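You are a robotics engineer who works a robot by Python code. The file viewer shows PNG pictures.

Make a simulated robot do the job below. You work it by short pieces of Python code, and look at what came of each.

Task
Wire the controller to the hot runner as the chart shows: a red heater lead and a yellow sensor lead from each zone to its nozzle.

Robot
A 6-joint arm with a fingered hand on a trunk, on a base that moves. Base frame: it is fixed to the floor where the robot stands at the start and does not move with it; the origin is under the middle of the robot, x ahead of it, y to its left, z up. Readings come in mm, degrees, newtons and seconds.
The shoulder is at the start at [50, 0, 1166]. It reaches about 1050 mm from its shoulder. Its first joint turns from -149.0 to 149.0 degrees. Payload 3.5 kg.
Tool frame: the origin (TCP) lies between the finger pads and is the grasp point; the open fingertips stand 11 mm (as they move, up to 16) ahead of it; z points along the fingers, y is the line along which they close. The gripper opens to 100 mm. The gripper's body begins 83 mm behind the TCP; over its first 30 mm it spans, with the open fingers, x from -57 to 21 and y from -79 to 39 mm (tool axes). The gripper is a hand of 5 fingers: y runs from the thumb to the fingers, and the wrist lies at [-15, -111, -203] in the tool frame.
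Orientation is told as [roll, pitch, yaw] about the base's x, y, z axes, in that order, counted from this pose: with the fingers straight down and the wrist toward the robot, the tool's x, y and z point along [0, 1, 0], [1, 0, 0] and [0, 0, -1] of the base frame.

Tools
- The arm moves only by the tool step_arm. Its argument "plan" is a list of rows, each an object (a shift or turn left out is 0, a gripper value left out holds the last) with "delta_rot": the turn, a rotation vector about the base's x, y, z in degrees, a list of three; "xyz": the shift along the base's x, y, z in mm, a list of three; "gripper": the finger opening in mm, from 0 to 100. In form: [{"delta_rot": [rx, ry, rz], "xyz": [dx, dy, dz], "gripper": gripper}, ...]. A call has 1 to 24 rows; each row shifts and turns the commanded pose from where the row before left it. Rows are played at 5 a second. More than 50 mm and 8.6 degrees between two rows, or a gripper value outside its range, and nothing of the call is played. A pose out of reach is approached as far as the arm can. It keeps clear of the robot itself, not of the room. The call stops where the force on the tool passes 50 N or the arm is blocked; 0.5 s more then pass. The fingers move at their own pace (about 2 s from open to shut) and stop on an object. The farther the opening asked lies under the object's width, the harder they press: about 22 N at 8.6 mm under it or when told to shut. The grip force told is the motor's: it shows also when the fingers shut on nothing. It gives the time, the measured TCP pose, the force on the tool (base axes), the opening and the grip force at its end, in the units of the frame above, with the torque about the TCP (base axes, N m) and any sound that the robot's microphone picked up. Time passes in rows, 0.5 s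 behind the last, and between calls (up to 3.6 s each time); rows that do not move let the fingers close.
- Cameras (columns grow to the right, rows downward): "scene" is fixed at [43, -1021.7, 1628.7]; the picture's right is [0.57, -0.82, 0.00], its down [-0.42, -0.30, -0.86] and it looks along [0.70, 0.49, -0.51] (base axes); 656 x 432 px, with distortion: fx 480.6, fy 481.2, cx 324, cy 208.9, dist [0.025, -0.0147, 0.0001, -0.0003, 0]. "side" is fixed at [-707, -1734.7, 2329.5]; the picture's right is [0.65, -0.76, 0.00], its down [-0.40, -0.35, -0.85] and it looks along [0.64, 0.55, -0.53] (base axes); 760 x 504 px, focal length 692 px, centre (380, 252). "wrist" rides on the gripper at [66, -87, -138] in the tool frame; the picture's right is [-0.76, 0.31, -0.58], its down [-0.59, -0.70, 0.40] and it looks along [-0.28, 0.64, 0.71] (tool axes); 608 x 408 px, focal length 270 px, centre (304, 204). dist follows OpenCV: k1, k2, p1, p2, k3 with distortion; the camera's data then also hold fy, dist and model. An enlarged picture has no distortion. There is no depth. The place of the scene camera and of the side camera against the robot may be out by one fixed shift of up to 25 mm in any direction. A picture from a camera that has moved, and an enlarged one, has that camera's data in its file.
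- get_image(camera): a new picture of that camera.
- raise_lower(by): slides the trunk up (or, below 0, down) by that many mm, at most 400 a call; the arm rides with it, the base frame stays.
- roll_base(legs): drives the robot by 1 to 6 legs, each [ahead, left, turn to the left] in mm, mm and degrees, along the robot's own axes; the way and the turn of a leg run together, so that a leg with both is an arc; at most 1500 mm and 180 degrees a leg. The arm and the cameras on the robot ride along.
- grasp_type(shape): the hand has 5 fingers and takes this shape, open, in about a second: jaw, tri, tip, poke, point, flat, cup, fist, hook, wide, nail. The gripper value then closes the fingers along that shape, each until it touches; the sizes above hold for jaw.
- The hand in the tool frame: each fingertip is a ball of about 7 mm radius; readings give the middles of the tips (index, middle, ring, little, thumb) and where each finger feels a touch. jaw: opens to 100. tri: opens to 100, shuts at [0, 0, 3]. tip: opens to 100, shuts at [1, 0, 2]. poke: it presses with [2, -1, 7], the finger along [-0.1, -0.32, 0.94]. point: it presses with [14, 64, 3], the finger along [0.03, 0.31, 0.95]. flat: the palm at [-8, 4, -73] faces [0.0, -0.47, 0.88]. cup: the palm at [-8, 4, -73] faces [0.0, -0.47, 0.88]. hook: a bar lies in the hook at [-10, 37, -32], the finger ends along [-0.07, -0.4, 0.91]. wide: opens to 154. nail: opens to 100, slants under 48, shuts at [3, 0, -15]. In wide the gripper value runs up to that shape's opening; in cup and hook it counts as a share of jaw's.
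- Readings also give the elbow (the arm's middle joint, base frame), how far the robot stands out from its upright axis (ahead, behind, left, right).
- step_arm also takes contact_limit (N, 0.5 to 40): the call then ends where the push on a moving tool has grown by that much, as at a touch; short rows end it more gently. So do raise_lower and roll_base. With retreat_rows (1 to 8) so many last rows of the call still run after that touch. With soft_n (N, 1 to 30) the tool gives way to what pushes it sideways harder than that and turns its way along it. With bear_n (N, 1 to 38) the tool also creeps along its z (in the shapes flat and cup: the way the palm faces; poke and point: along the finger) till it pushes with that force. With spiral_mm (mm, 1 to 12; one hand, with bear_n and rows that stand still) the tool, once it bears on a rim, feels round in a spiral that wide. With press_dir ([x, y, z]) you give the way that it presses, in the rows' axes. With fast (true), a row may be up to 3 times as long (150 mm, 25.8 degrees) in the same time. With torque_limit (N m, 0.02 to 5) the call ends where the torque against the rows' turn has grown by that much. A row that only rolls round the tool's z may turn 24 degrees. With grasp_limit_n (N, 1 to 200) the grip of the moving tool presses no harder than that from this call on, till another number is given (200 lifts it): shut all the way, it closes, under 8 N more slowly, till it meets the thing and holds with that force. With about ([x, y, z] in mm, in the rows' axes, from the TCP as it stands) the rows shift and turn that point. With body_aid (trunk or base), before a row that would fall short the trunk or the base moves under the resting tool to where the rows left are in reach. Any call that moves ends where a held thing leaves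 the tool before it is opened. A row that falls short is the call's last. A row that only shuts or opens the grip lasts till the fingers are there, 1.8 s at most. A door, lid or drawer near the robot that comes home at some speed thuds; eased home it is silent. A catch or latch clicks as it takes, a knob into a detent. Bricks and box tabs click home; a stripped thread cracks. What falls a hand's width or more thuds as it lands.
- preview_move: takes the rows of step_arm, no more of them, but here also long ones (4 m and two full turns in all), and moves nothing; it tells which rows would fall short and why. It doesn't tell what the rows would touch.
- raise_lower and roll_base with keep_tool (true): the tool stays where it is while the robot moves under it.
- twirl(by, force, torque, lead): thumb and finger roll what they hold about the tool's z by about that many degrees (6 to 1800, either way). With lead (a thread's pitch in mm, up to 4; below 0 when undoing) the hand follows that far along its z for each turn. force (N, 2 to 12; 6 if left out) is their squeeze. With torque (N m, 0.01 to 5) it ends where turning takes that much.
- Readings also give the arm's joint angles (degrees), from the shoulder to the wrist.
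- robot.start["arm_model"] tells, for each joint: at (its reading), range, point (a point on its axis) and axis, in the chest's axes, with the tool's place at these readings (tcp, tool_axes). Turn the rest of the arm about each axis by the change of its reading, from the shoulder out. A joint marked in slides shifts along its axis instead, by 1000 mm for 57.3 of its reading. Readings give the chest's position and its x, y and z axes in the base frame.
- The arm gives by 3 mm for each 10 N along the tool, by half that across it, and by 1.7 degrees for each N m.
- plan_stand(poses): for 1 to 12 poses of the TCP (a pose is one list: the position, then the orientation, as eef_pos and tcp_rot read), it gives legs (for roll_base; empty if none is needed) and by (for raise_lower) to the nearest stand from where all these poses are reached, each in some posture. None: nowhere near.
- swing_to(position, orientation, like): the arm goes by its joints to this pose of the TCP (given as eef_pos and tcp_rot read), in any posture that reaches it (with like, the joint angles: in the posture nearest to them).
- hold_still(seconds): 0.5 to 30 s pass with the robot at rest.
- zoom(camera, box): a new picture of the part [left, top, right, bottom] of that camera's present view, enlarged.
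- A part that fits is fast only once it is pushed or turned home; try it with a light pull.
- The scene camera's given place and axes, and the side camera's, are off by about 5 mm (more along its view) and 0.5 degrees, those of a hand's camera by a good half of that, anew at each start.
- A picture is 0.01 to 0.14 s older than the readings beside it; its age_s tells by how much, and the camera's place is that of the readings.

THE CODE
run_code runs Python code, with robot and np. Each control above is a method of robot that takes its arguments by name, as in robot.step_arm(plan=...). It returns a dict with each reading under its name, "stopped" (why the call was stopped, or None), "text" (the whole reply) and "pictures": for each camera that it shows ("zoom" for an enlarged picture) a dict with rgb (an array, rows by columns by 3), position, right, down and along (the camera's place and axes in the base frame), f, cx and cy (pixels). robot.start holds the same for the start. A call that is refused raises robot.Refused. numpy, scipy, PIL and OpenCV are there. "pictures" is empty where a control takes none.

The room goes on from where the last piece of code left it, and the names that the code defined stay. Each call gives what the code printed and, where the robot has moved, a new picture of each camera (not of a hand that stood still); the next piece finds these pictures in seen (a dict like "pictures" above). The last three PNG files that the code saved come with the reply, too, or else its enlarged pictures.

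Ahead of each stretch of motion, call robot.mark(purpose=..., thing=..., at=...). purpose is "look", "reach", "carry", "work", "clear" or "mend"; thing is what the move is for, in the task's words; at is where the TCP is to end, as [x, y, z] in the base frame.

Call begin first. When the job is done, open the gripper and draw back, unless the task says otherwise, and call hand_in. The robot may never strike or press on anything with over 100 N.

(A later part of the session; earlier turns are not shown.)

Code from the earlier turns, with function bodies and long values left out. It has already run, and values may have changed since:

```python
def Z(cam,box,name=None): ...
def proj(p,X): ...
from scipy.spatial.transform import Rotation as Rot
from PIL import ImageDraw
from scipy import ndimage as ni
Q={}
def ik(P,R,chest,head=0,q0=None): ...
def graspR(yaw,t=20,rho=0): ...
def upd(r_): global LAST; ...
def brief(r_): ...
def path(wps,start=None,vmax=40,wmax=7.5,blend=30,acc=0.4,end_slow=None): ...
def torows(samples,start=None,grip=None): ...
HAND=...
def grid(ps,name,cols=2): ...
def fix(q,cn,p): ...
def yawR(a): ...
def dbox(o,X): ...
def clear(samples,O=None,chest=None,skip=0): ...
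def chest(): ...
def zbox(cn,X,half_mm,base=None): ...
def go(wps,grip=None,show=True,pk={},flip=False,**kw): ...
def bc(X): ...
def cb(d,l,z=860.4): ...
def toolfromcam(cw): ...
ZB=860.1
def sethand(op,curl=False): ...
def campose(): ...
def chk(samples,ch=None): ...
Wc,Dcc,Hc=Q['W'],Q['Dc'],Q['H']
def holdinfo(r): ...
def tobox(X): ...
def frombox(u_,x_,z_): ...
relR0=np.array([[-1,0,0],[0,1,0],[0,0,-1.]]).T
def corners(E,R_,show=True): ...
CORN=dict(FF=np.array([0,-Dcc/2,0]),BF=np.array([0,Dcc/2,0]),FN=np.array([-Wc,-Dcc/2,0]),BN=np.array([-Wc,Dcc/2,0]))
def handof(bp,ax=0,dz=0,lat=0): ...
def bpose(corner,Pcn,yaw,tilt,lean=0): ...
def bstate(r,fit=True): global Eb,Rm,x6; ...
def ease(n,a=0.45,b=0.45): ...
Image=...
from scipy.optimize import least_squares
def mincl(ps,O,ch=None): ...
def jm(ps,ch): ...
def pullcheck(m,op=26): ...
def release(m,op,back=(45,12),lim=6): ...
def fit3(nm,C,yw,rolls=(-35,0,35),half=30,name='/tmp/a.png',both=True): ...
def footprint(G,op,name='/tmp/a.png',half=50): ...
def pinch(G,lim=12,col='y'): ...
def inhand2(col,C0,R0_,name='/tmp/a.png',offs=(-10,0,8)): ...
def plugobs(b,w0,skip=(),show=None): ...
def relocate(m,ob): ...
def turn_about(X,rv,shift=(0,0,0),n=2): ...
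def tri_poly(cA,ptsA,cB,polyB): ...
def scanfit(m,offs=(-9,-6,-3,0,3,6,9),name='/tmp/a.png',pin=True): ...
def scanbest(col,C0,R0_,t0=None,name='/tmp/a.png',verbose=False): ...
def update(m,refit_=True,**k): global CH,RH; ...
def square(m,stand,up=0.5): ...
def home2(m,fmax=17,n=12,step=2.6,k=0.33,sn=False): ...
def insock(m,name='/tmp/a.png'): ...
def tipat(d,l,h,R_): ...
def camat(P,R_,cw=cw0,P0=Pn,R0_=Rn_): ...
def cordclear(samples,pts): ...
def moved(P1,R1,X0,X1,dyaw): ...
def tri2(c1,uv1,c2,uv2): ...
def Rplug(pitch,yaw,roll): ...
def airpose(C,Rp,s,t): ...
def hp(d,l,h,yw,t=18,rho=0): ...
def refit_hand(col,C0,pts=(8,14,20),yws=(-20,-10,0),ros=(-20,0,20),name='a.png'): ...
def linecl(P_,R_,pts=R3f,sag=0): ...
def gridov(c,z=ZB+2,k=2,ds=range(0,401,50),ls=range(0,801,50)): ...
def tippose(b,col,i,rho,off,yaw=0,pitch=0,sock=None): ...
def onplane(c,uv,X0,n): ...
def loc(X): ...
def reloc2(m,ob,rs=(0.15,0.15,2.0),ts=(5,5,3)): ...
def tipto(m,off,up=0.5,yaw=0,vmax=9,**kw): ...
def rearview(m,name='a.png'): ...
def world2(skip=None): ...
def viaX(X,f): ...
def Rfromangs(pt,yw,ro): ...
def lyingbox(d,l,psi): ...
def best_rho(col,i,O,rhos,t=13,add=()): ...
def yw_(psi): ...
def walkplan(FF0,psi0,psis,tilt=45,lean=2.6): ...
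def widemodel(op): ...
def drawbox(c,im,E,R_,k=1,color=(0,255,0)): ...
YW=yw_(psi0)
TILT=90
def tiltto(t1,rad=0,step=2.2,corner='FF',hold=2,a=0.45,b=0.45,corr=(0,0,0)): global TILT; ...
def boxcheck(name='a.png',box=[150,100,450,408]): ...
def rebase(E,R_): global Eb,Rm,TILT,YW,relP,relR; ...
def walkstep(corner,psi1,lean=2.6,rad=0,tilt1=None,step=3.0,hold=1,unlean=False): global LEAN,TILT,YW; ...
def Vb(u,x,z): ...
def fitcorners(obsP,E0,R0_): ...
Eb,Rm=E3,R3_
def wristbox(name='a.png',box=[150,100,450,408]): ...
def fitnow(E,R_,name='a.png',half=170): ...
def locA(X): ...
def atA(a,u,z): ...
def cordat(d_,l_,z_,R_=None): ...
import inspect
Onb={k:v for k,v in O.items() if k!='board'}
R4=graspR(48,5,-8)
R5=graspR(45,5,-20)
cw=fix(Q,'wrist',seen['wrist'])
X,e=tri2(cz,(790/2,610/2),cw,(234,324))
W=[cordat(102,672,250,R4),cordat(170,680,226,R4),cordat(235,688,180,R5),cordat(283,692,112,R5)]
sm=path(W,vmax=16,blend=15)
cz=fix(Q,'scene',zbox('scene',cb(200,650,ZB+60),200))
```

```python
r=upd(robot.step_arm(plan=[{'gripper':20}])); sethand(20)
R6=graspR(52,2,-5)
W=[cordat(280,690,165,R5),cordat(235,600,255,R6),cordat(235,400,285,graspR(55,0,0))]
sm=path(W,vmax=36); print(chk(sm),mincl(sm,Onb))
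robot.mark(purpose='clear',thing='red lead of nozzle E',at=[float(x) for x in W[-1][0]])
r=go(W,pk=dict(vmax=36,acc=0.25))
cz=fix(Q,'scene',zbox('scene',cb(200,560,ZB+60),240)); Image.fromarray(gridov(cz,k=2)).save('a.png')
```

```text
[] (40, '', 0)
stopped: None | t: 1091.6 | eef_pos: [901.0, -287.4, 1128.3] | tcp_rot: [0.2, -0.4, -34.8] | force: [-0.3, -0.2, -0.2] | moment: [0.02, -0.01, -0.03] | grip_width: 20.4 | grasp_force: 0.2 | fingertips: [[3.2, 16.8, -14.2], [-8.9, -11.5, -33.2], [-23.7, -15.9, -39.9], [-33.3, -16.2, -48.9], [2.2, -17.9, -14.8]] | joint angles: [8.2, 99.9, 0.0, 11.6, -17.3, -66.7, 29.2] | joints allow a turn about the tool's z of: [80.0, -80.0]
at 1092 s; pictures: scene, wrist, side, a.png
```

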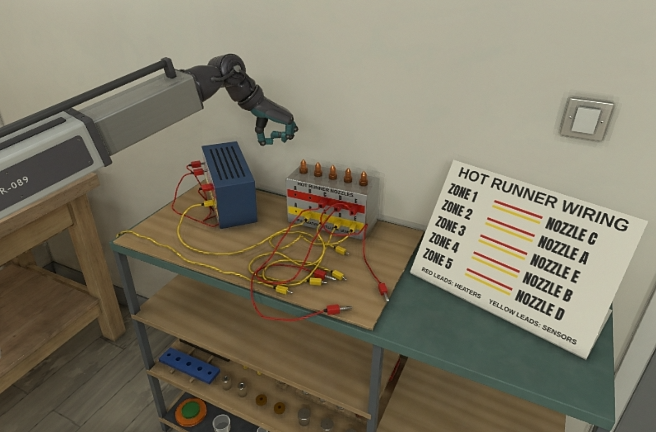

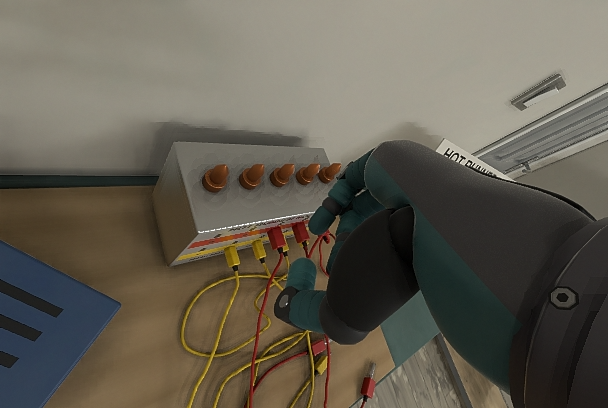

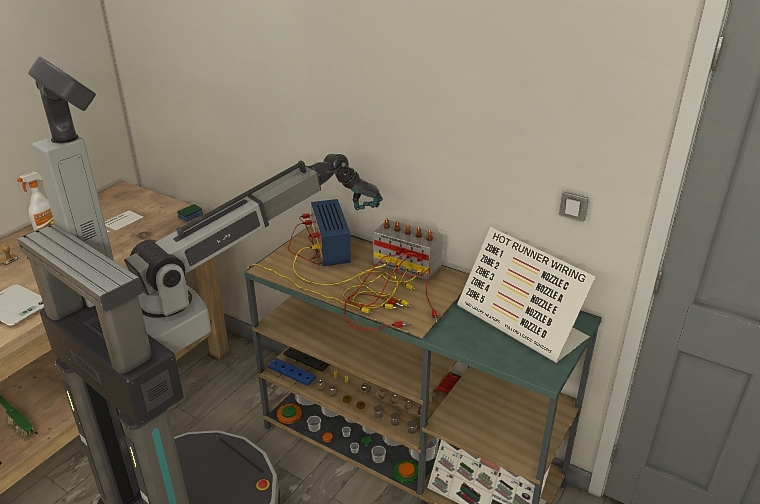

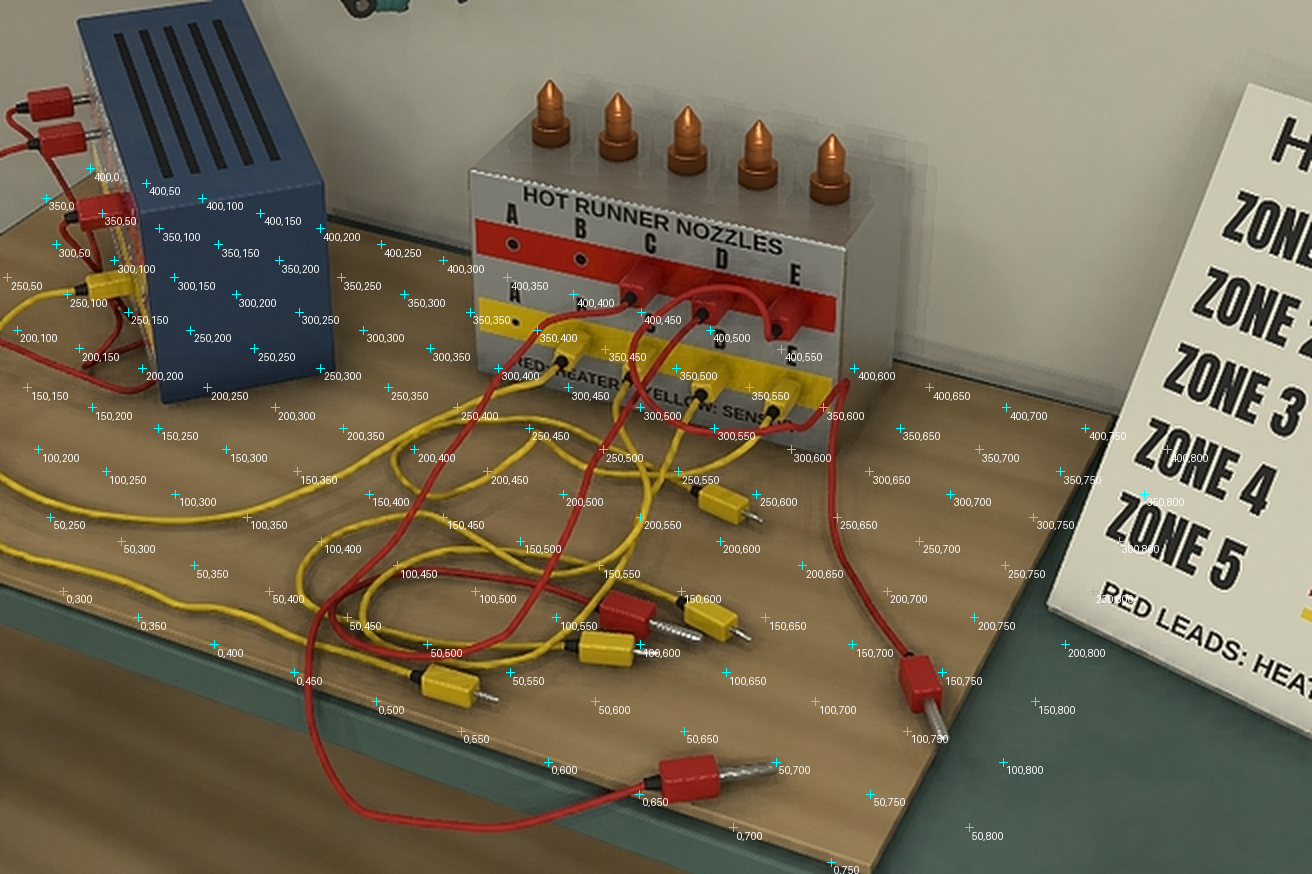

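```python
HAND[:]=widemodel(128)
Rgp=Rm@relR0; Hv=(frombox(-102,57,190),Rgp); Gp=(frombox(-102,57,133),Rgp)
W=[(frombox(-10,50,235),Rgp),Hv]
sm=path(W,vmax=36); O=world2(); O={k:v for k,v in O.items() if k[:3]!='Lr4'}
print(chk(sm+[Gp]),clear(sm,O),clear([Gp],O))
robot.mark(purpose='reach',thing='controller (near end)',at=[float(x) for x in Gp[0]])
r=upd(robot.grasp_type(shape='wide'))
r=go(W,grip=128,pk=dict(vmax=36,end_slow=0.25))
cw=fix(Q,'wrist',robot.get_image(camera='wrist')['pictures']['wrist']); im=Image.fromarray(np.asarray(cw['rgb'])).resize((1216,816),Image.LANCZOS); drawbox(cw,im,Eb,Rm,k=2); im.save('b.png')
cs=fitnow(Eb,Rm,'a.png')
```

```text
[] {'wall': (20.6, 10, 3)} {'c': (5.0, 0, 0), 'wall': (17.3, 0, 3), 'cr0': (22.9, 0, 0)}
stopped: None | t: 1095.6 | eef_pos: [980.7, 10.7, 1068.1] | tcp_rot: [4.7, 0.7, -34.7] | force: [0.4, 0.0, 1.3] | moment: [0.0, 0.01, 0.01] | grip_width: 126.5 | grasp_force: 0.1 | fingertips: [[5.4, 69.3, -8.3], [-10.8, 70.8, -5.0], [-28.0, 71.8, -9.2], [-43.5, 66.8, -30.8], [0.6, -70.7, -4.2]] | joint angles: [-14.1, 94.2, 0.0, 16.2, -26.0, -67.8, 55.0] | joints allow a turn about the tool's z of: [30.0, -100.0]
at 1096 s; pictures: scene, wrist, side, b.png, a.png
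```

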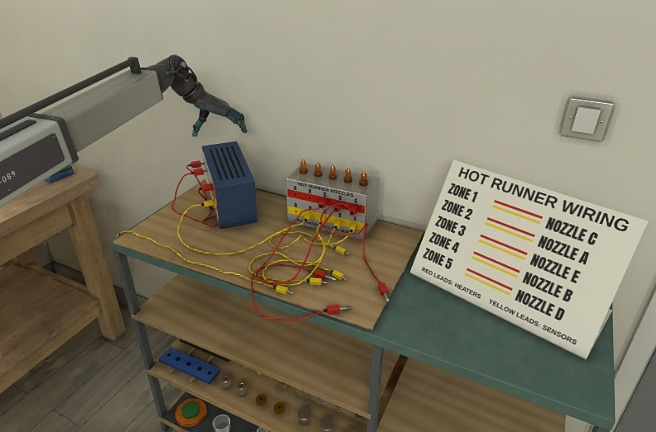

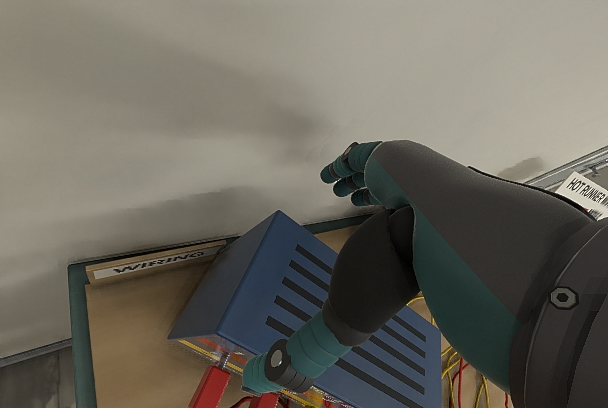

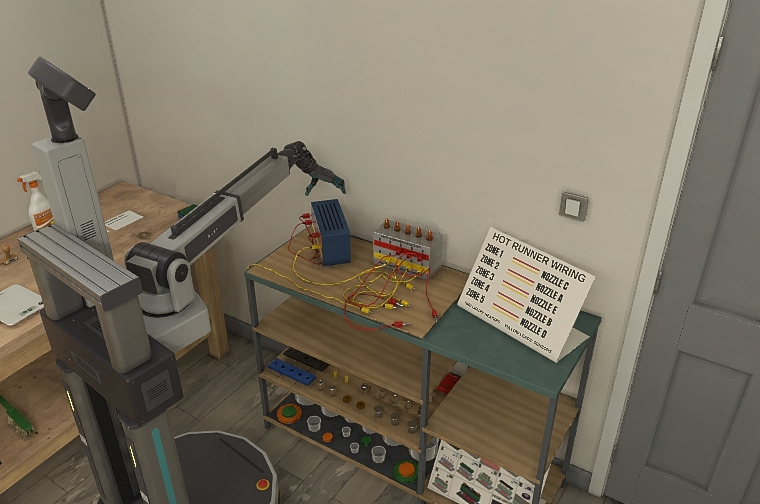

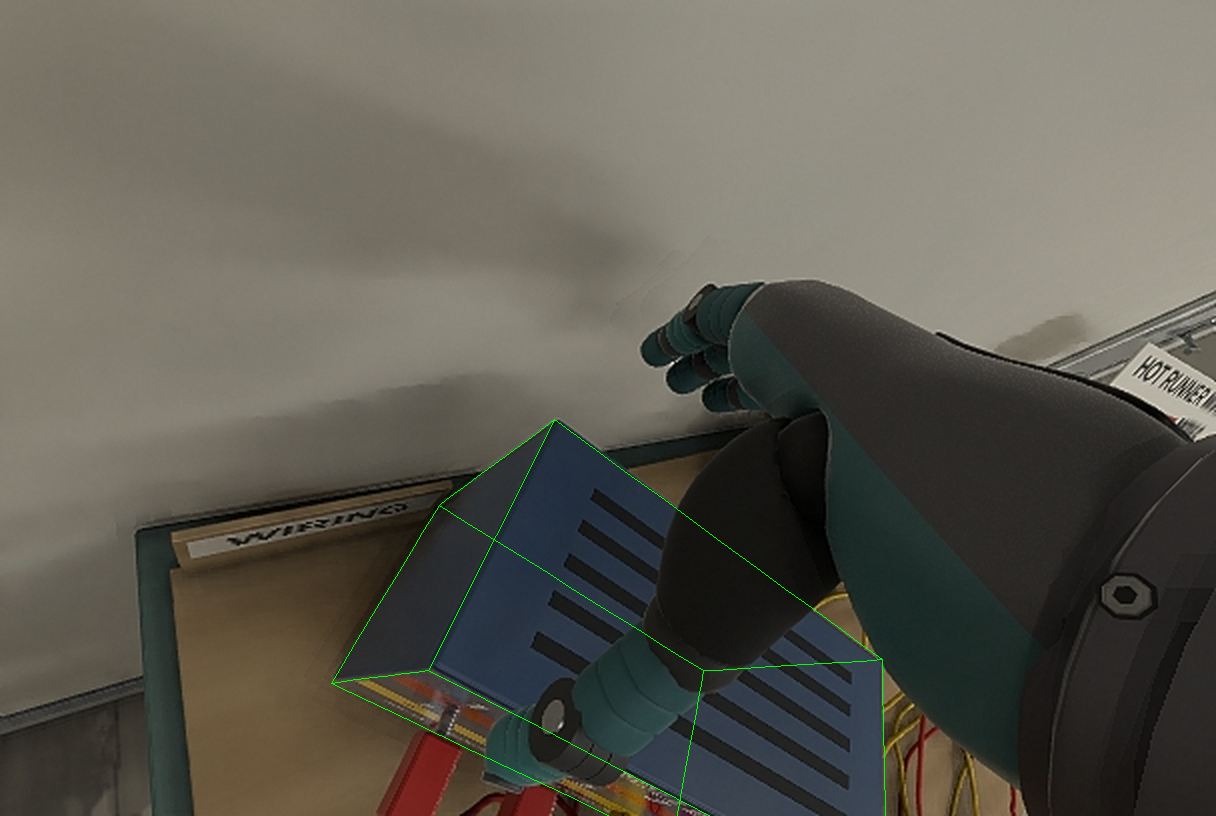

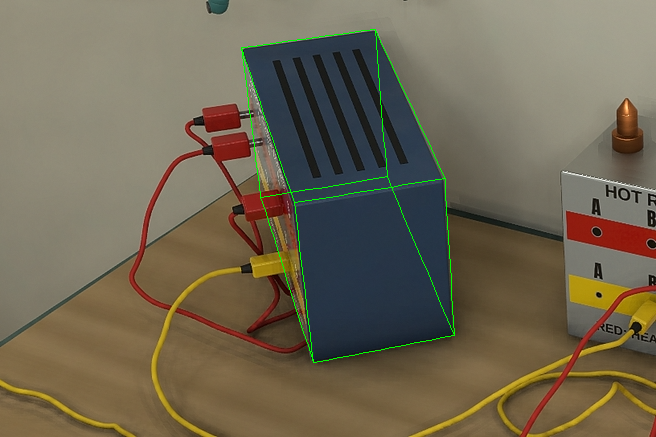

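```python
Pc,Rc,Pn,Rn=campose(); sm=path([Gp],start=(Pc,Rc),vmax=14)
r=upd(robot.step_arm(plan=torows(sm,start=(Pc,Rc),grip=124),grasp_limit_n=200)); brief(r)
Pc,Rc,Pn,Rn=campose(); print(tobox(Pc))
wristbox('b.png'); cs=fitnow(Eb,Rm,'a.png')
```

```text
stopped: None | t: 1097.3 | eef_pos: [979.8, 10.7, 1009.2] | tcp_rot: [5.0, -0.1, -34.2] | force: [-0.1, 1.0, -0.3] | moment: [0.01, -0.02, -0.02] | grip_width: 124.3 | grasp_force: 0.0 | fingertips: [[5.5, 66.4, -8.6], [-11.3, 68.9, -3.0], [-26.6, 68.7, -6.8], [-43.7, 63.6, -28.9], [0.1, -70.8, -3.6]] | joint angles: [-14.2, 89.8, 0.0, 15.9, -27.2, -63.1, 57.1] | joints allow a turn about the tool's z of: [30.0, -100.0]
[-100.7   56.1  131.8]
at 1097 s; pictures: scene, wrist, side, b.png, a.png
```

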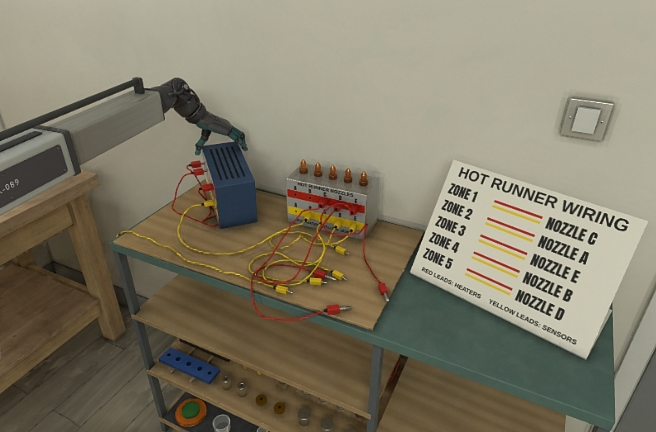

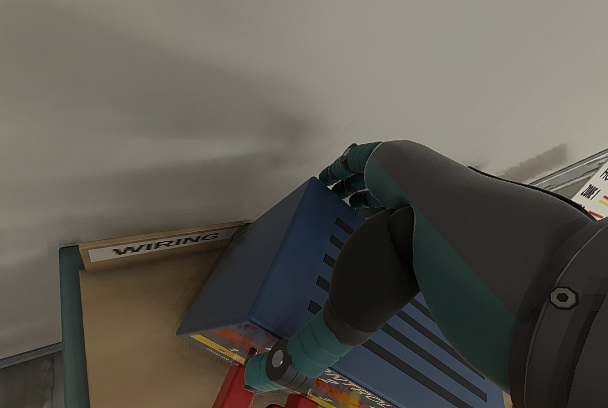

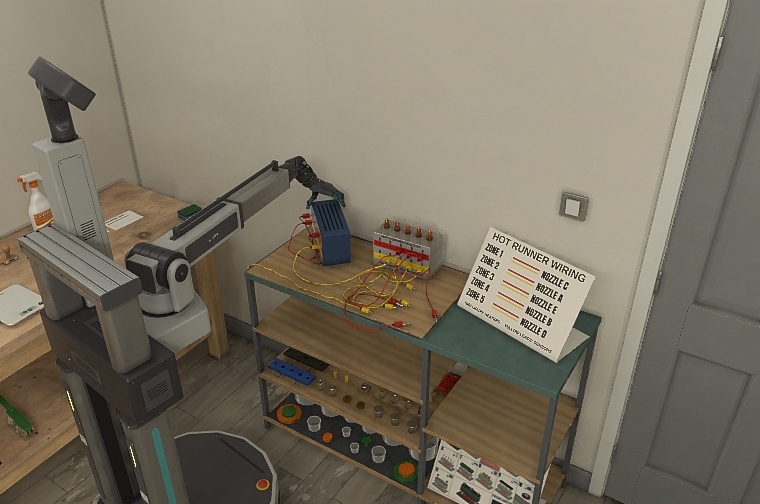

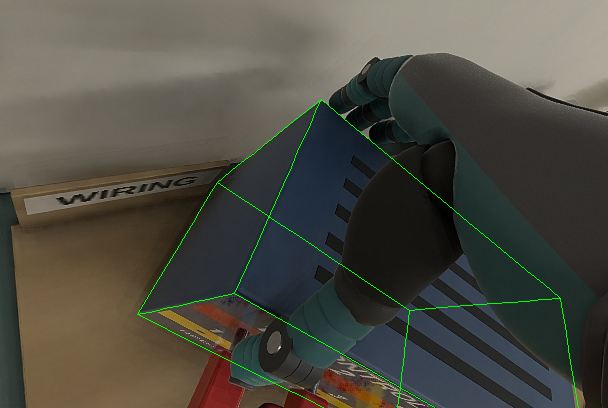

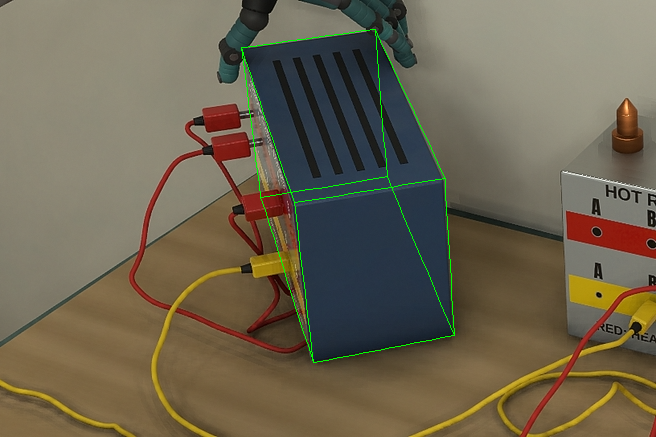

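```python
r=upd(robot.step_arm(plan=[{'gripper':60},{},{}],grasp_limit_n=200)); holdinfo(r); brief(r)
Pc,Rc,Pn,Rn=campose(); relP=Rm.T@(Pc-Eb); relR=Rm.T@Rc; print('hand in box',tobox(Pc), np.degrees(Rot.from_matrix(relR@relR0.T).as_rotvec()))
```

```text
[979.5, 10.5, 1012.8] [5.1, -0.2, -33.8] F [1.5, -2.5, 4.3] M [0.04, -0.03, 0.19] 22.2 [[6.8, 54.0, -12.0], [-11.0, 53.9, -11.7], [-28.1, 53.1, -11.7], None, [0.3, -55.9, -1.1]] None None
stopped: None | t: 1098.8 | eef_pos: [979.5, 10.5, 1012.8] | tcp_rot: [5.1, -0.2, -33.8] | force: [1.5, -2.5, 4.3] | mean force: [0.57, -1.44, 1.11] | moment: [0.04, -0.03, 0.19] | grip_width: 104.3 | grasp_force: 22.2 | fingertips: [[6.3, 60.9, -4.0], [-10.8, 58.7, 3.1], [-28.2, 62.4, -1.7], [-43.5, 51.2, -19.2], [-0.1, -60.9, 2.2]] | touch: [[6.8, 54.0, -12.0], [-11.0, 53.9, -11.7], [-28.1, 53.1, -11.7], None, [0.3, -55.9, -1.1]] | joint angles: [-14.1, 89.9, 0.0, 15.9, -26.9, -62.8, 56.7] | joints allow a turn about the tool's z of: [30.0, -100.0]
hand in box [-99.9  56.2 134.2] [0.4 0.2 0.5]
at 1099 s; pictures: scene, wrist, side
```

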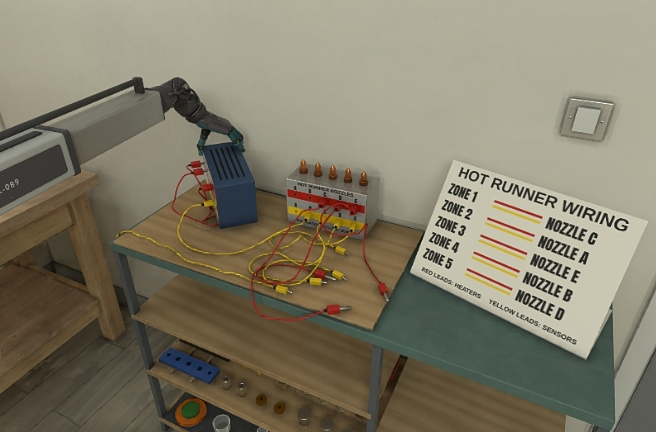

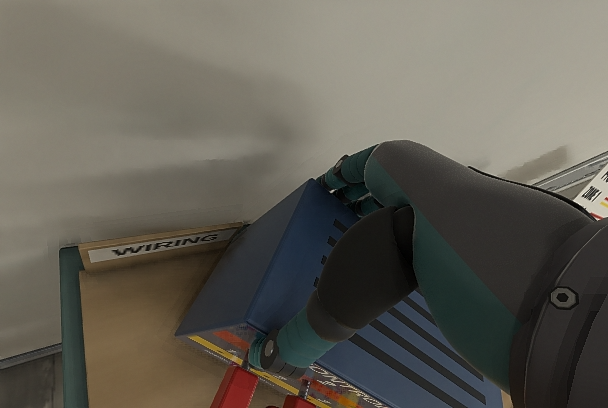

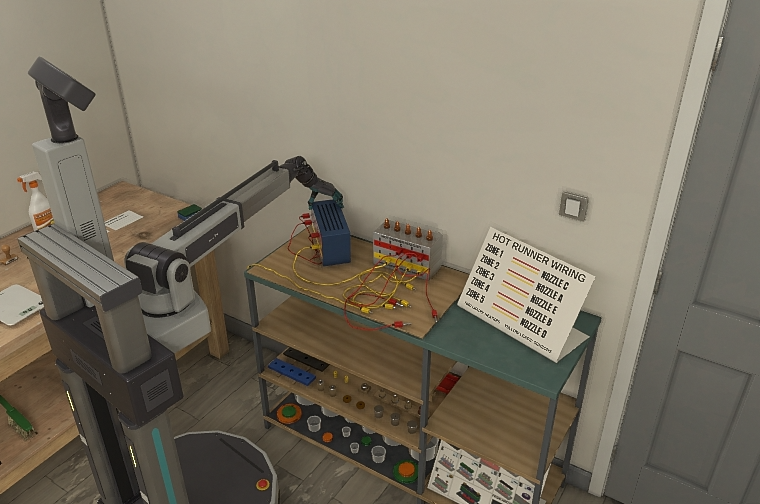

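```python
FACES={'near':(np.array([-1.,0,0]),True),'far':(np.array([1.,0,0]),True),'front':(np.array([0,-1.,0]),False),'back':(np.array([0,1.,0]),True),'top':(np.array([0,0,1.]),True),'bot':(np.array([0,0,-1.]),False)}
def bedges():
    c0=np.array([-Wc/2,0,Hc/2]); h=np.array([Wc/2,Dcc/2,Hc/2]); out=[]; ks=list(FACES)
    for i,a in enumerate(ks):
        for b in ks[:i]:
            na,nb=FACES[a][0],FACES[b][0]
            if abs(na@nb)>0.5: continue
            t=np.abs(np.cross(na,nb)); m_=c0+(na+nb)*h; out.append((a,b,m_-t*h*0.93,m_+t*h*0.93,c0+na*h,c0+nb*h))
    return out
def edgeobs(c,E,R_,win):
    im=np.asarray(c['rgb']).astype(float); bg=ni.gaussian_filter(im[...,2]-im[...,1],0.8); sm_=ni.gaussian_filter(im[...,2]+im[...,1],0.8)+8; H_,W_=bg.shape; obs=[]
    cam=R_.T@(c['position']-E)
    for a,b,p0,p1,ca,cb_ in bedges():
        va=FACES[a][1] and (cam-ca)@FACES[a][0]>0.08*np.linalg.norm(cam-ca); vb=FACES[b][1] and (cam-cb_)@FACES[b][0]>0.08*np.linalg.norm(cam-cb_)
        ga=FACES[a][1] and (cam-ca)@FACES[a][0]>0; gb=FACES[b][1] and (cam-cb_)@FACES[b][0]>0
        if not((va and not gb) or (vb and not ga)): continue
        cin=ca if va else cb_
        for t in np.linspace(0,1,int(np.linalg.norm(p1-p0)/6)):
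            p=p0+(p1-p0)*t; X=E+R_@p
            if (X-c['position'])@c['along']<25: continue
            uv=proj(c,X); tg=proj(c,X+R_@(p1-p0)*0.01)-uv; n=np.array([-tg[1],tg[0]]); n/=np.linalg.norm(n)
            if (proj(c,X+R_@(cin-(p0+p1)/2)*0.05)-uv)@n>0: n=-n
            s=np.arange(-win-5,win+5.1,0.5); P_=uv+s[:,None]*n
            if P_.min()<1 or P_[:,0].max()>W_-1 or P_[:,1].max()>H_-1: continue
            g=ni.map_coordinates(bg,[P_[:,1]-0.5,P_[:,0]-0.5],order=1); ss=ni.map_coordinates(sm_,[P_[:,1]-0.5,P_[:,0]-0.5],order=1); m_=g/ss
            best=None
            for j in range(10,len(s)-10):
                i_,o_=m_[j-9:j-4].mean(),m_[j+5:j+10].mean()
                if i_>0.06 and o_<-0.025:
                    d_=g[j-2]-g[j+2]
                    if best is None or d_>best[0]: best=(d_,j)
            if best: 
                j=best[1]; hi,lo=g[j-9:j-4].mean(),g[j+5:j+10].mean(); fr=np.clip((g[j-5:j+6]-lo)/(hi-lo),0,1).sum()*0.5-2.75
                obs.append((p,n,uv+n*(s[j]+fr)))
    return obs
def fitedges(cams,E,R_,wins=(12,5,3),board=True,sig=(6,3),name=None,verbose=True):
    x=np.zeros(6); c0=np.array([-Wc/2,0,Hc/2]); Cn=np.array(list(CORN.values())+[v+[0,0,Hc] for v in CORN.values()])
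    def P_(x): R2=Rot.from_rotvec(np.radians(x[3:])).as_matrix()@R_; return E+R_@c0+x[:3]-R2@c0,R2
    for w in wins:
        E2,R2=P_(x); ob=[edgeobs(c,E2,R2,w) for c in cams]
        ob=[(c,np.array([o[0] for o in o_]),np.array([o[1] for o in o_]),np.array([o[2] for o in o_])) for c,o_ in zip(cams,ob) if len(o_)]
        def f(x):
            E2,R2=P_(x); r_=[((proj(c,E2+B@R2.T)-U)*N).sum(1)*np.linalg.norm(E2+B@R2.T-c['position'],axis=1)/c['f']/0.6 for c,B,N,U in ob]
            return np.concatenate(r_+[x[:3]/sig[0],x[3:]/sig[1]]+([[((E2+Cn@R2.T)[:,2].min()-860.2)/0.3]] if board else []))
        s=least_squares(f,x,loss='cauchy',f_scale=1.5); x=s.x
    E2,R2=P_(x)
    if verbose:
        print('n',[len(o[1]) for o in ob],'med',round(float(np.median(np.abs(s.fun[:-7])))*0.6,2),'psi,tilt,lean',np.round([8.65-np.degrees(np.arctan2(R2[1,1],R2[0,1]))+90,np.degrees(np.arctan2(-R2[2,0],R2[2,2])),-np.degrees(np.arcsin(R2[2,1]))*-1],1),end=' '); 
        print({k:(bc(E2+R2@CORN[k]).round().tolist(),round(float((E2+R2@CORN[k])[2]-ZB),1)) for k in ('FF','BF')})
    if name:
        ims=[]
        for c,B,N,U in ob:
            im=Image.fromarray(np.asarray(c['rgb'])); drawbox(c,im,E2,R2); dr=ImageDraw.Draw(im)
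            for u,v in U: dr.ellipse([u-1.5,v-1.5,u+1.5,v+1.5],fill=(255,0,255))
            ims.append(np.array(im))
        grid(ims,name)
    return E2,R2
def boxviews(E,R_):
    cw=fix(Q,'wrist',Z('wrist',[110,140,510,408])); cs=fix(Q,'scene',zbox('scene',E+R_@[-Wc/2,0,Hc/2],165)); return cw,cs
cw,cs=boxviews(Eb,Rm)
a1=fitedges([cw],Eb,Rm); a2=fitedges([cs],Eb,Rm); a3=fitedges([cw,cs],Eb,Rm,name='a.png')
```

```text
n [22] med 0.24 psi,tilt,lean [133.1   5.3   0. ] {'FF': ([173.0, 234.0], -0.0), 'BF': ([253.0, 309.0], -0.0)}
n [120] med 0.19 psi,tilt,lean [133.2   4.8  -0.1] {'FF': ([176.0, 233.0], -1.8), 'BF': ([255.0, 307.0], -1.9)}
n [14, 121] med 0.22 psi,tilt,lean [133.    4.6  -0.2] {'FF': ([172.0, 235.0], 0.8), 'BF': ([252.0, 310.0], 0.4)}
at 1099 s; pictures: a.png
```

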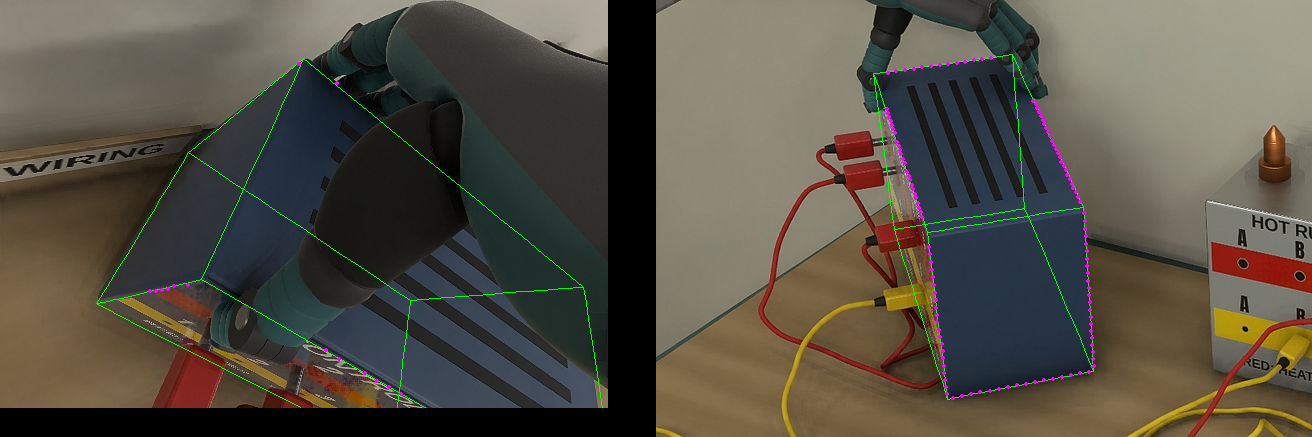

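```python
src=inspect.getsource(edgeobs).replace("if i_>0.06 and o_<-0.025:","if i_>thr and o_<-0.025 and i_-o_>0.055:").replace("    cam=R_.T@(c['position']-E)","    cam=R_.T@(c['position']-E); thr=0.06 if np.linalg.norm(cam)>600 else -0.005")
exec(src)
a1=fitedges([cw],Eb,Rm); a3=fitedges([cw,cs],Eb,Rm,name='a.png')
Pc,Rc=toolfromcam(cw); E1,R1_=a1
REF=(Rc.T@(E1-Pc),Rc.T@R1_)
def boxlook(name='a.png'):
    """box pose from both cameras; slip against the grip's reference"""
    cw,cs=boxviews(Eb,Rm); Pc,Rc=toolfromcam(cw); Eg,Rg_=Pc+Rc@REF[0],Rc@REF[1]
    Ew,Rw=fitedges([cw],Eg,Rg_,board=False,verbose=False,sig=(4,3),wins=(14,7,3))
    print('in grip: turn about box axes (long,back,up)',np.degrees(Rot.from_matrix(Rg_.T@Rw).as_rotvec()).round(1),'hand at',(Rw.T@(Pc-Ew)+[Wc/2,Dcc/2,0]).round(1))
    return fitedges([cw,cs],Ew,Rw,name=name,wins=(10,5,3))
_=boxlook()
```

```text
n [56] med 0.17 psi,tilt,lean [132.7   5.8  -0. ] {'FF': ([175.0, 234.0], -1.3), 'BF': ([255.0, 308.0], -1.3)}
n [53, 120] med 0.33 psi,tilt,lean [133.    4.8  -0.1] {'FF': ([173.0, 234.0], -0.3), 'BF': ([253.0, 309.0], -0.6)}
in grip: turn about box axes (long,back,up) [-0.1 -0.  -0.1] hand at [-100.6   58.   132.4]
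n [52, 124] med 0.31 psi,tilt,lean [133.    4.8  -0.2] {'FF': ([173.0, 234.0], -0.3), 'BF': ([253.0, 309.0], -0.6)}
at 1099 s; pictures: a.png
```

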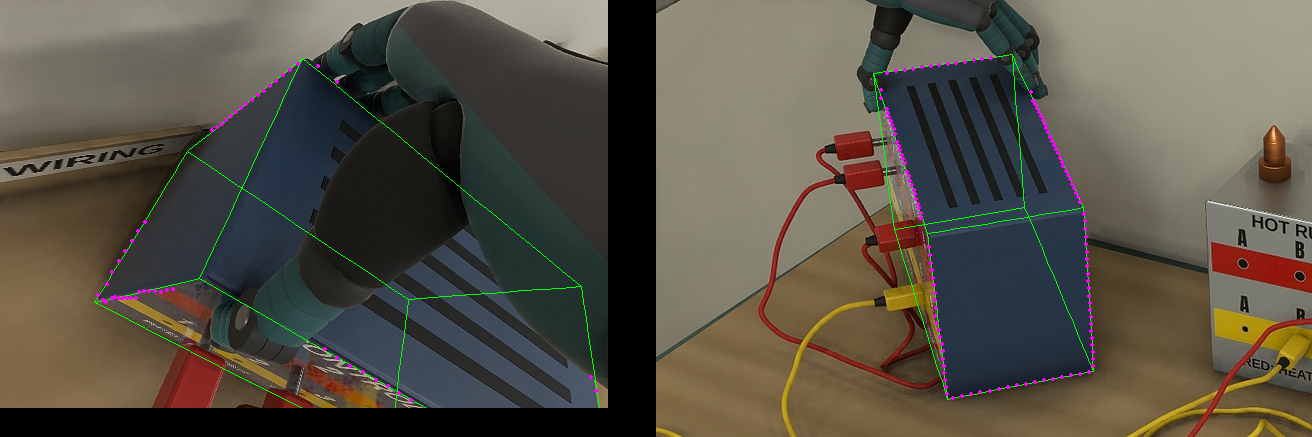

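```python
rebase(Eb,Rm); LEAN=0
def simwalk(E,R_,steps,tilt,lean=4):
    seq=[]; ps=8.65-(np.degrees(np.arctan2(R_[1,1],R_[0,1]))-90)
    for cn,p1,t1 in steps:
        P_=E+R_@CORN[cn]
        for f in np.linspace(0,1,9): seq.append(bpose(cn,P_,yw_(ps+(p1-ps)*f),tilt+(t1-tilt)*f,lean if cn=='FF' else -lean))
        E,R_=bpose(cn,P_,yw_(p1),t1,0); ps=p1; tilt=t1
    return seq,E,R_
Pf=Eb+Rm@CORN['FF']; E5_,R5_=bpose('FF',Pf,YW,50)
seq,E9,R9=simwalk(E5_,R5_,[('BF',98.6,50),('FF',137.4,50),('BF',78,42)],50)
hs=[handof(b) for b in seq]; Ow={k:v for k,v in O.items() if k[0]!='c'}
print(chk(hs),jm(hs,chest()[0]),clear(hs,Ow)); corners(E9,R9)
def boxclear(b,Ow):
    E,R_=b; g=np.array([[u,x,z] for u in np.linspace(-Wc,0,12) for x in np.linspace(-Dcc/2,Dcc/2,8) for z in np.linspace(0,Hc,12)]); X=E+g@R_.T
    return min((round(float(dbox(o,X).min()),1),k) for k,o in Ow.items() if k!='board')
print([boxclear(b,Ow) for b in seq[14:]])
print(np.array([ik(*h,*chest()) for h in hs[::3]]).round())
```

```text
psi 132.9 tilt 5.0 rel [-219.     1.7  134.2]
[] 13 {}
{'FF': ([114.0, 396.0], np.float64(-0.4)), 'BF': ([220.0, 373.0], np.float64(-0.4)), 'FN': ([77.0, 223.0], np.float64(159.0)), 'BN': ([183.0, 200.0], np.float64(159.0))}
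[(63.5, 'h'), (64.2, 'h'), (63.7, 'h'), (62.0, 'h'), (49.0, 'h'), (53.3, 'h'), (56.7, 'h'), (60.0, 'h'), (59.7, 'hy1b'), (52.2, 'hy1b'), (45.9, 'hy1b'), (41.4, 'hy1b'), (38.9, 'hy1b')]
[[  7.  93.   0.   6.  26. -40.  35.]
 [ 11.  93.   0.   7.  41. -49.  15.]
 [ 14.  92.   0.   9.  49. -61.   1.]
 [ 17.  91.   0.   7.  59. -64. -15.]
 [ 15.  91.   0.   5.  53. -51.  -4.]
 [ 13.  91.   0.   3.  40. -39.  13.]
 [ 13.  93.   0.   5.  27. -41.  33.]
 [ 17.  93.   0.   7.  44. -58.   5.]
 [ 19.  93.   0.  10.  50. -76. -13.]]
at 1099 s; pictures: none, as the robot has not moved
```

```python
robot.mark(purpose='carry',thing='controller (tilt it off the plug and walk it toward the hot runner)',at=[float(x) for x in hs[-1][0]])
U=yawR(YW)[:,0]
r=upd(robot.step_arm(plan=[{'xyz':[float(x) for x in (U*2.4+[0,0,6.5])/3]}]*3)); bstate(r)
assert r['grasp_force']>18 and not r['stopped']
r=tiltto(28,rad=-0.8,a=0.35); bstate(r)
E1,R1_=boxlook()
```

```text
F radial(+ = pressing),tang,back [-2.4 -6.9  1.3] M(rad,tan,y) [0.1 0.2 0. ] grip 22.2 [[7.1, 54.1, -10.6], [-9.8, 53.6, -11.5], [-27.5, 54.3, -11.1], None, [0.6, -55.5, -1.7]] None None
F radial(+ = pressing),tang,back [ -9.2 -12.6  -2.2] M(rad,tan,y) [-0.1  0.3  0. ] grip 22.1 [[7.1, 55.1, -9.3], [-10.9, 55.0, -2.9], [-28.3, 54.2, -9.3], None, [0.5, -53.9, -1.9]] None None
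in grip: turn about box axes (long,back,up) [-0.1 -0.6 -0.4] hand at [-99.4  56.8 134.8]
n [67, 122] med 0.22 psi,tilt,lean [133.5  27.8  -0.1] {'FF': ([175.0, 233.0], -1.1), 'BF': ([254.0, 308.0], -1.3)}
at 1102 s; pictures: scene, wrist, side, a.png
```

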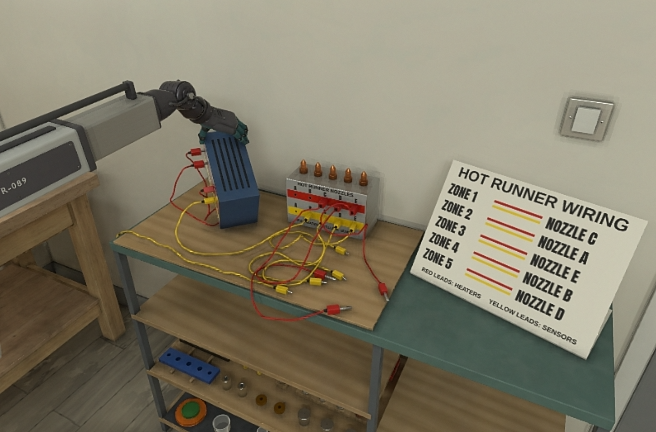

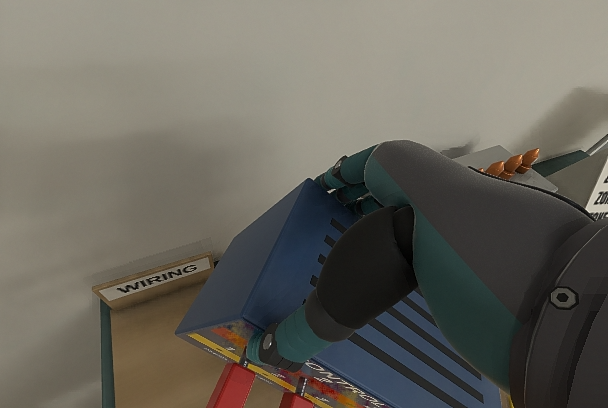

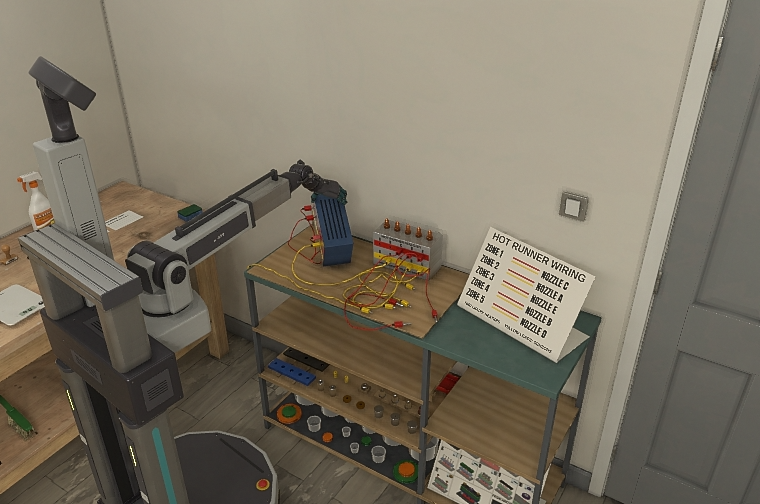

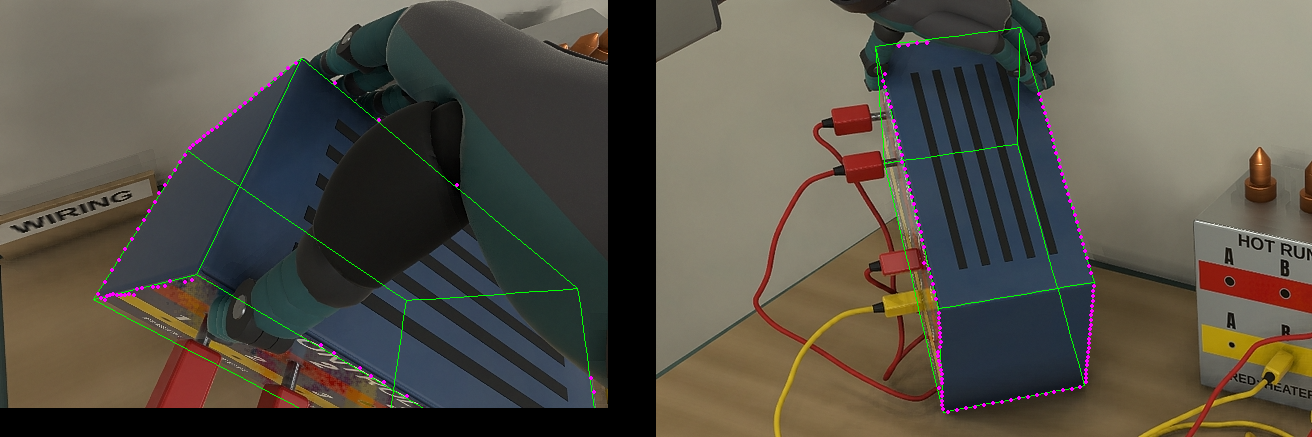

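```python
r=tiltto(49,rad=-5.5); F=bstate(r)
E1,R1_=boxlook()
```

```text
F radial(+ = pressing),tang,back [-0.6 -4.  -3.4] M(rad,tan,y) [-0.2  0.3 -0.1] grip 21.4 [[8.1, 54.7, -10.0], [-10.3, 54.4, -1.9], [-26.9, 53.5, -9.3], None, [0.9, -55.2, -2.6]] None None
in grip: turn about box axes (long,back,up) [-0.5 -0.2 -0.1] hand at [-98.8  57.5 135. ]
n [66, 63] med 0.35 psi,tilt,lean [132.6  49.   -0.3] {'FF': ([172.0, 234.0], -0.1), 'BF': ([252.0, 308.0], -0.8)}
at 1105 s; pictures: scene, wrist, side, a.png
```

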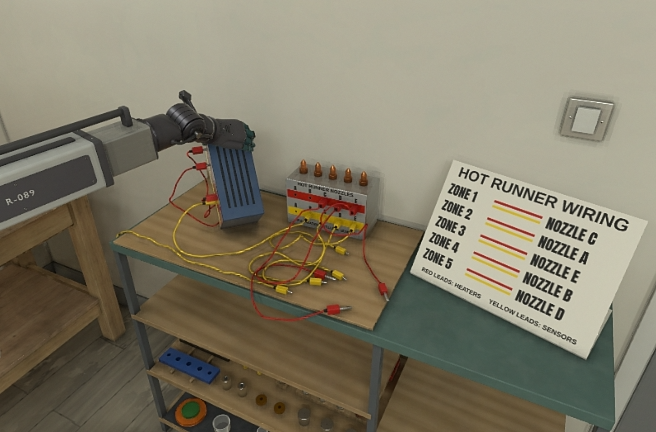

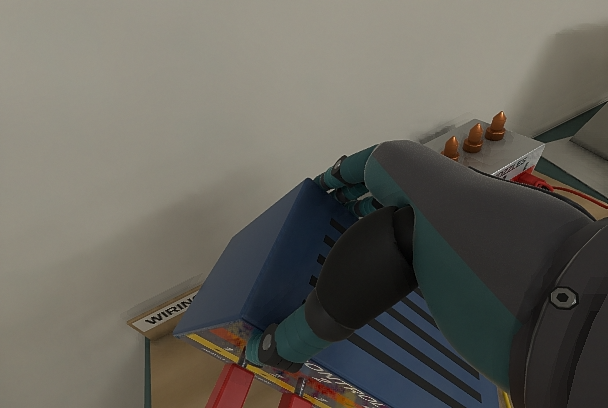

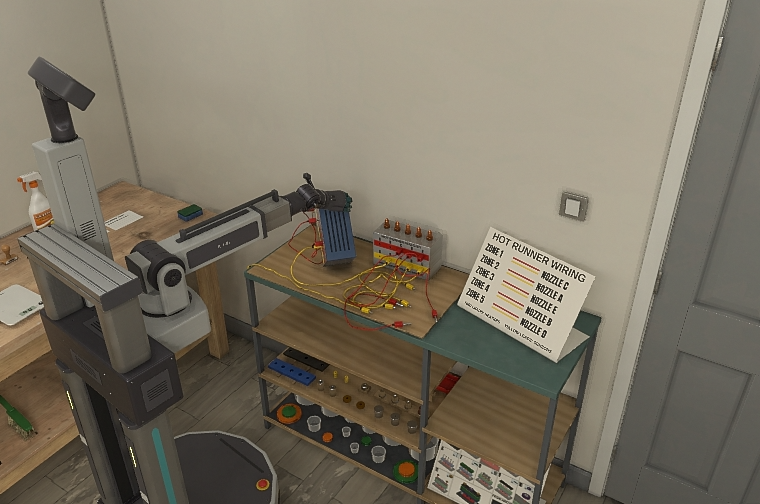

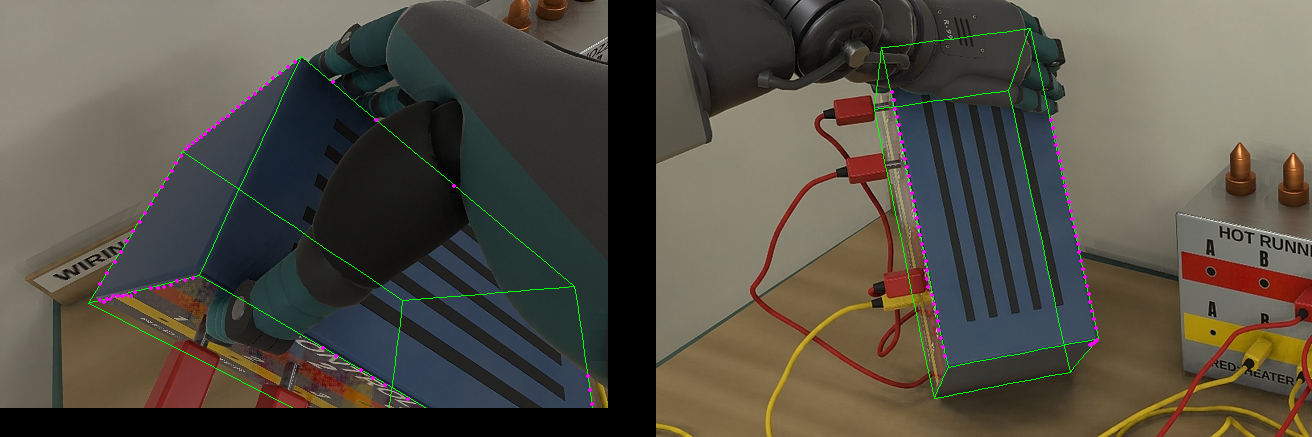

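```python
def bmove2(seq,rad=0,hold=1,corr=(0,0,0),**kw):
    global Eb,Rm
    u=np.array([relP[0],0,relP[2]]); u/=np.linalg.norm(u); h0=handof((Eb,Rm)); n=len(seq); sm=[]
    for i,b in enumerate(seq):
        p,R_=handof(b); f=min(1,(i+1)/max(1,min(n,6))); sm.append((p+b[1]@(u*rad+np.array(corr))*f,R_))
    bad=chk(sm); assert not bad,bad
    rows=torows(sm,start=h0)+[{}]*hold; assert len(rows)<=24
    r=upd(robot.step_arm(plan=rows,**kw))
    if r['stopped']: bstate(r); raise RuntimeError(r['stopped'])
    Eb,Rm=seq[-1]; return r
def leanto(corner,lean,rad=0,corr=(0,0,0),hold=3):
    global LEAN
    sg=1 if corner=='FF' else -1; other='BF' if corner=='FF' else 'FF'; seq=[]
    if LEAN*sg<0:
        Po=Eb+Rm@CORN[other]; seq+=[bpose(other,Po,YW,TILT,LEAN*f) for f in (0.8,0.5,0.22,0)]; E,R_=seq[-1]; l0=0
    else: E,R_=Eb,Rm; l0=LEAN
    Pp=E+R_@CORN[corner]
    if abs(sg*lean-l0)>0.05: seq+=[bpose(corner,Pp,YW,TILT,l0+(sg*lean-l0)*f) for f in (0.22,0.5,0.8,1.0)]
    r=bmove2(seq,rad=rad,hold=hold,corr=corr); LEAN=sg*lean; return r
def swing(corner,psi1,tilt1=None,rad=0,corr=(0,0,0),step=2.4,hold=2,tl=0.35):
    global YW,TILT
    t1=TILT if tilt1 is None else tilt1; Pp=Eb+Rm@CORN[corner]; y1=yw_(psi1); n=int(np.ceil(abs(y1-YW)/step))+1
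    seq=[bpose(corner,Pp,YW+(y1-YW)*f,TILT+(t1-TILT)*f,LEAN) for f in ease(n)]
    r=bmove2(seq,rad=rad,hold=hold,corr=corr,**({'torque_limit':tl} if tl else {})); YW,TILT=y1,t1; return r
r=leanto('BF',4.2,rad=-0.8); F=bstate(r); print(r['moment'])
E1,R1_=boxlook(); corners(Eb,Rm)
```

```text
F radial(+ = pressing),tang,back [-0.9 -3.6 -5.2] M(rad,tan,y) [-0.2  0.5 -0.1] grip 22.6 [[7.6, 54.2, -8.8], [-10.0, 53.7, -0.5], [-28.7, 54.5, -9.3], None, [0.7, -55.5, -3.6]] None None
[-0.35, -0.35, -0.09]
in grip: turn about box axes (long,back,up) [-0.5 -0.5  0.2] hand at [-98.8  57.9 134.8]
n [61, 58] med 0.42 psi,tilt,lean [131.9  49.3  -4.1] {'FF': ([173.0, 234.0], 7.3), 'BF': ([254.0, 306.0], -0.5)}
{'FF': ([175.0, 235.0], np.float64(7.6)), 'BF': ([254.0, 309.0], np.float64(-0.4)), 'FN': ([291.0, 130.0], np.float64(186.9)), 'BN': ([370.0, 204.0], np.float64(178.9))}
at 1107 s; pictures: scene, wrist, side, a.png
```

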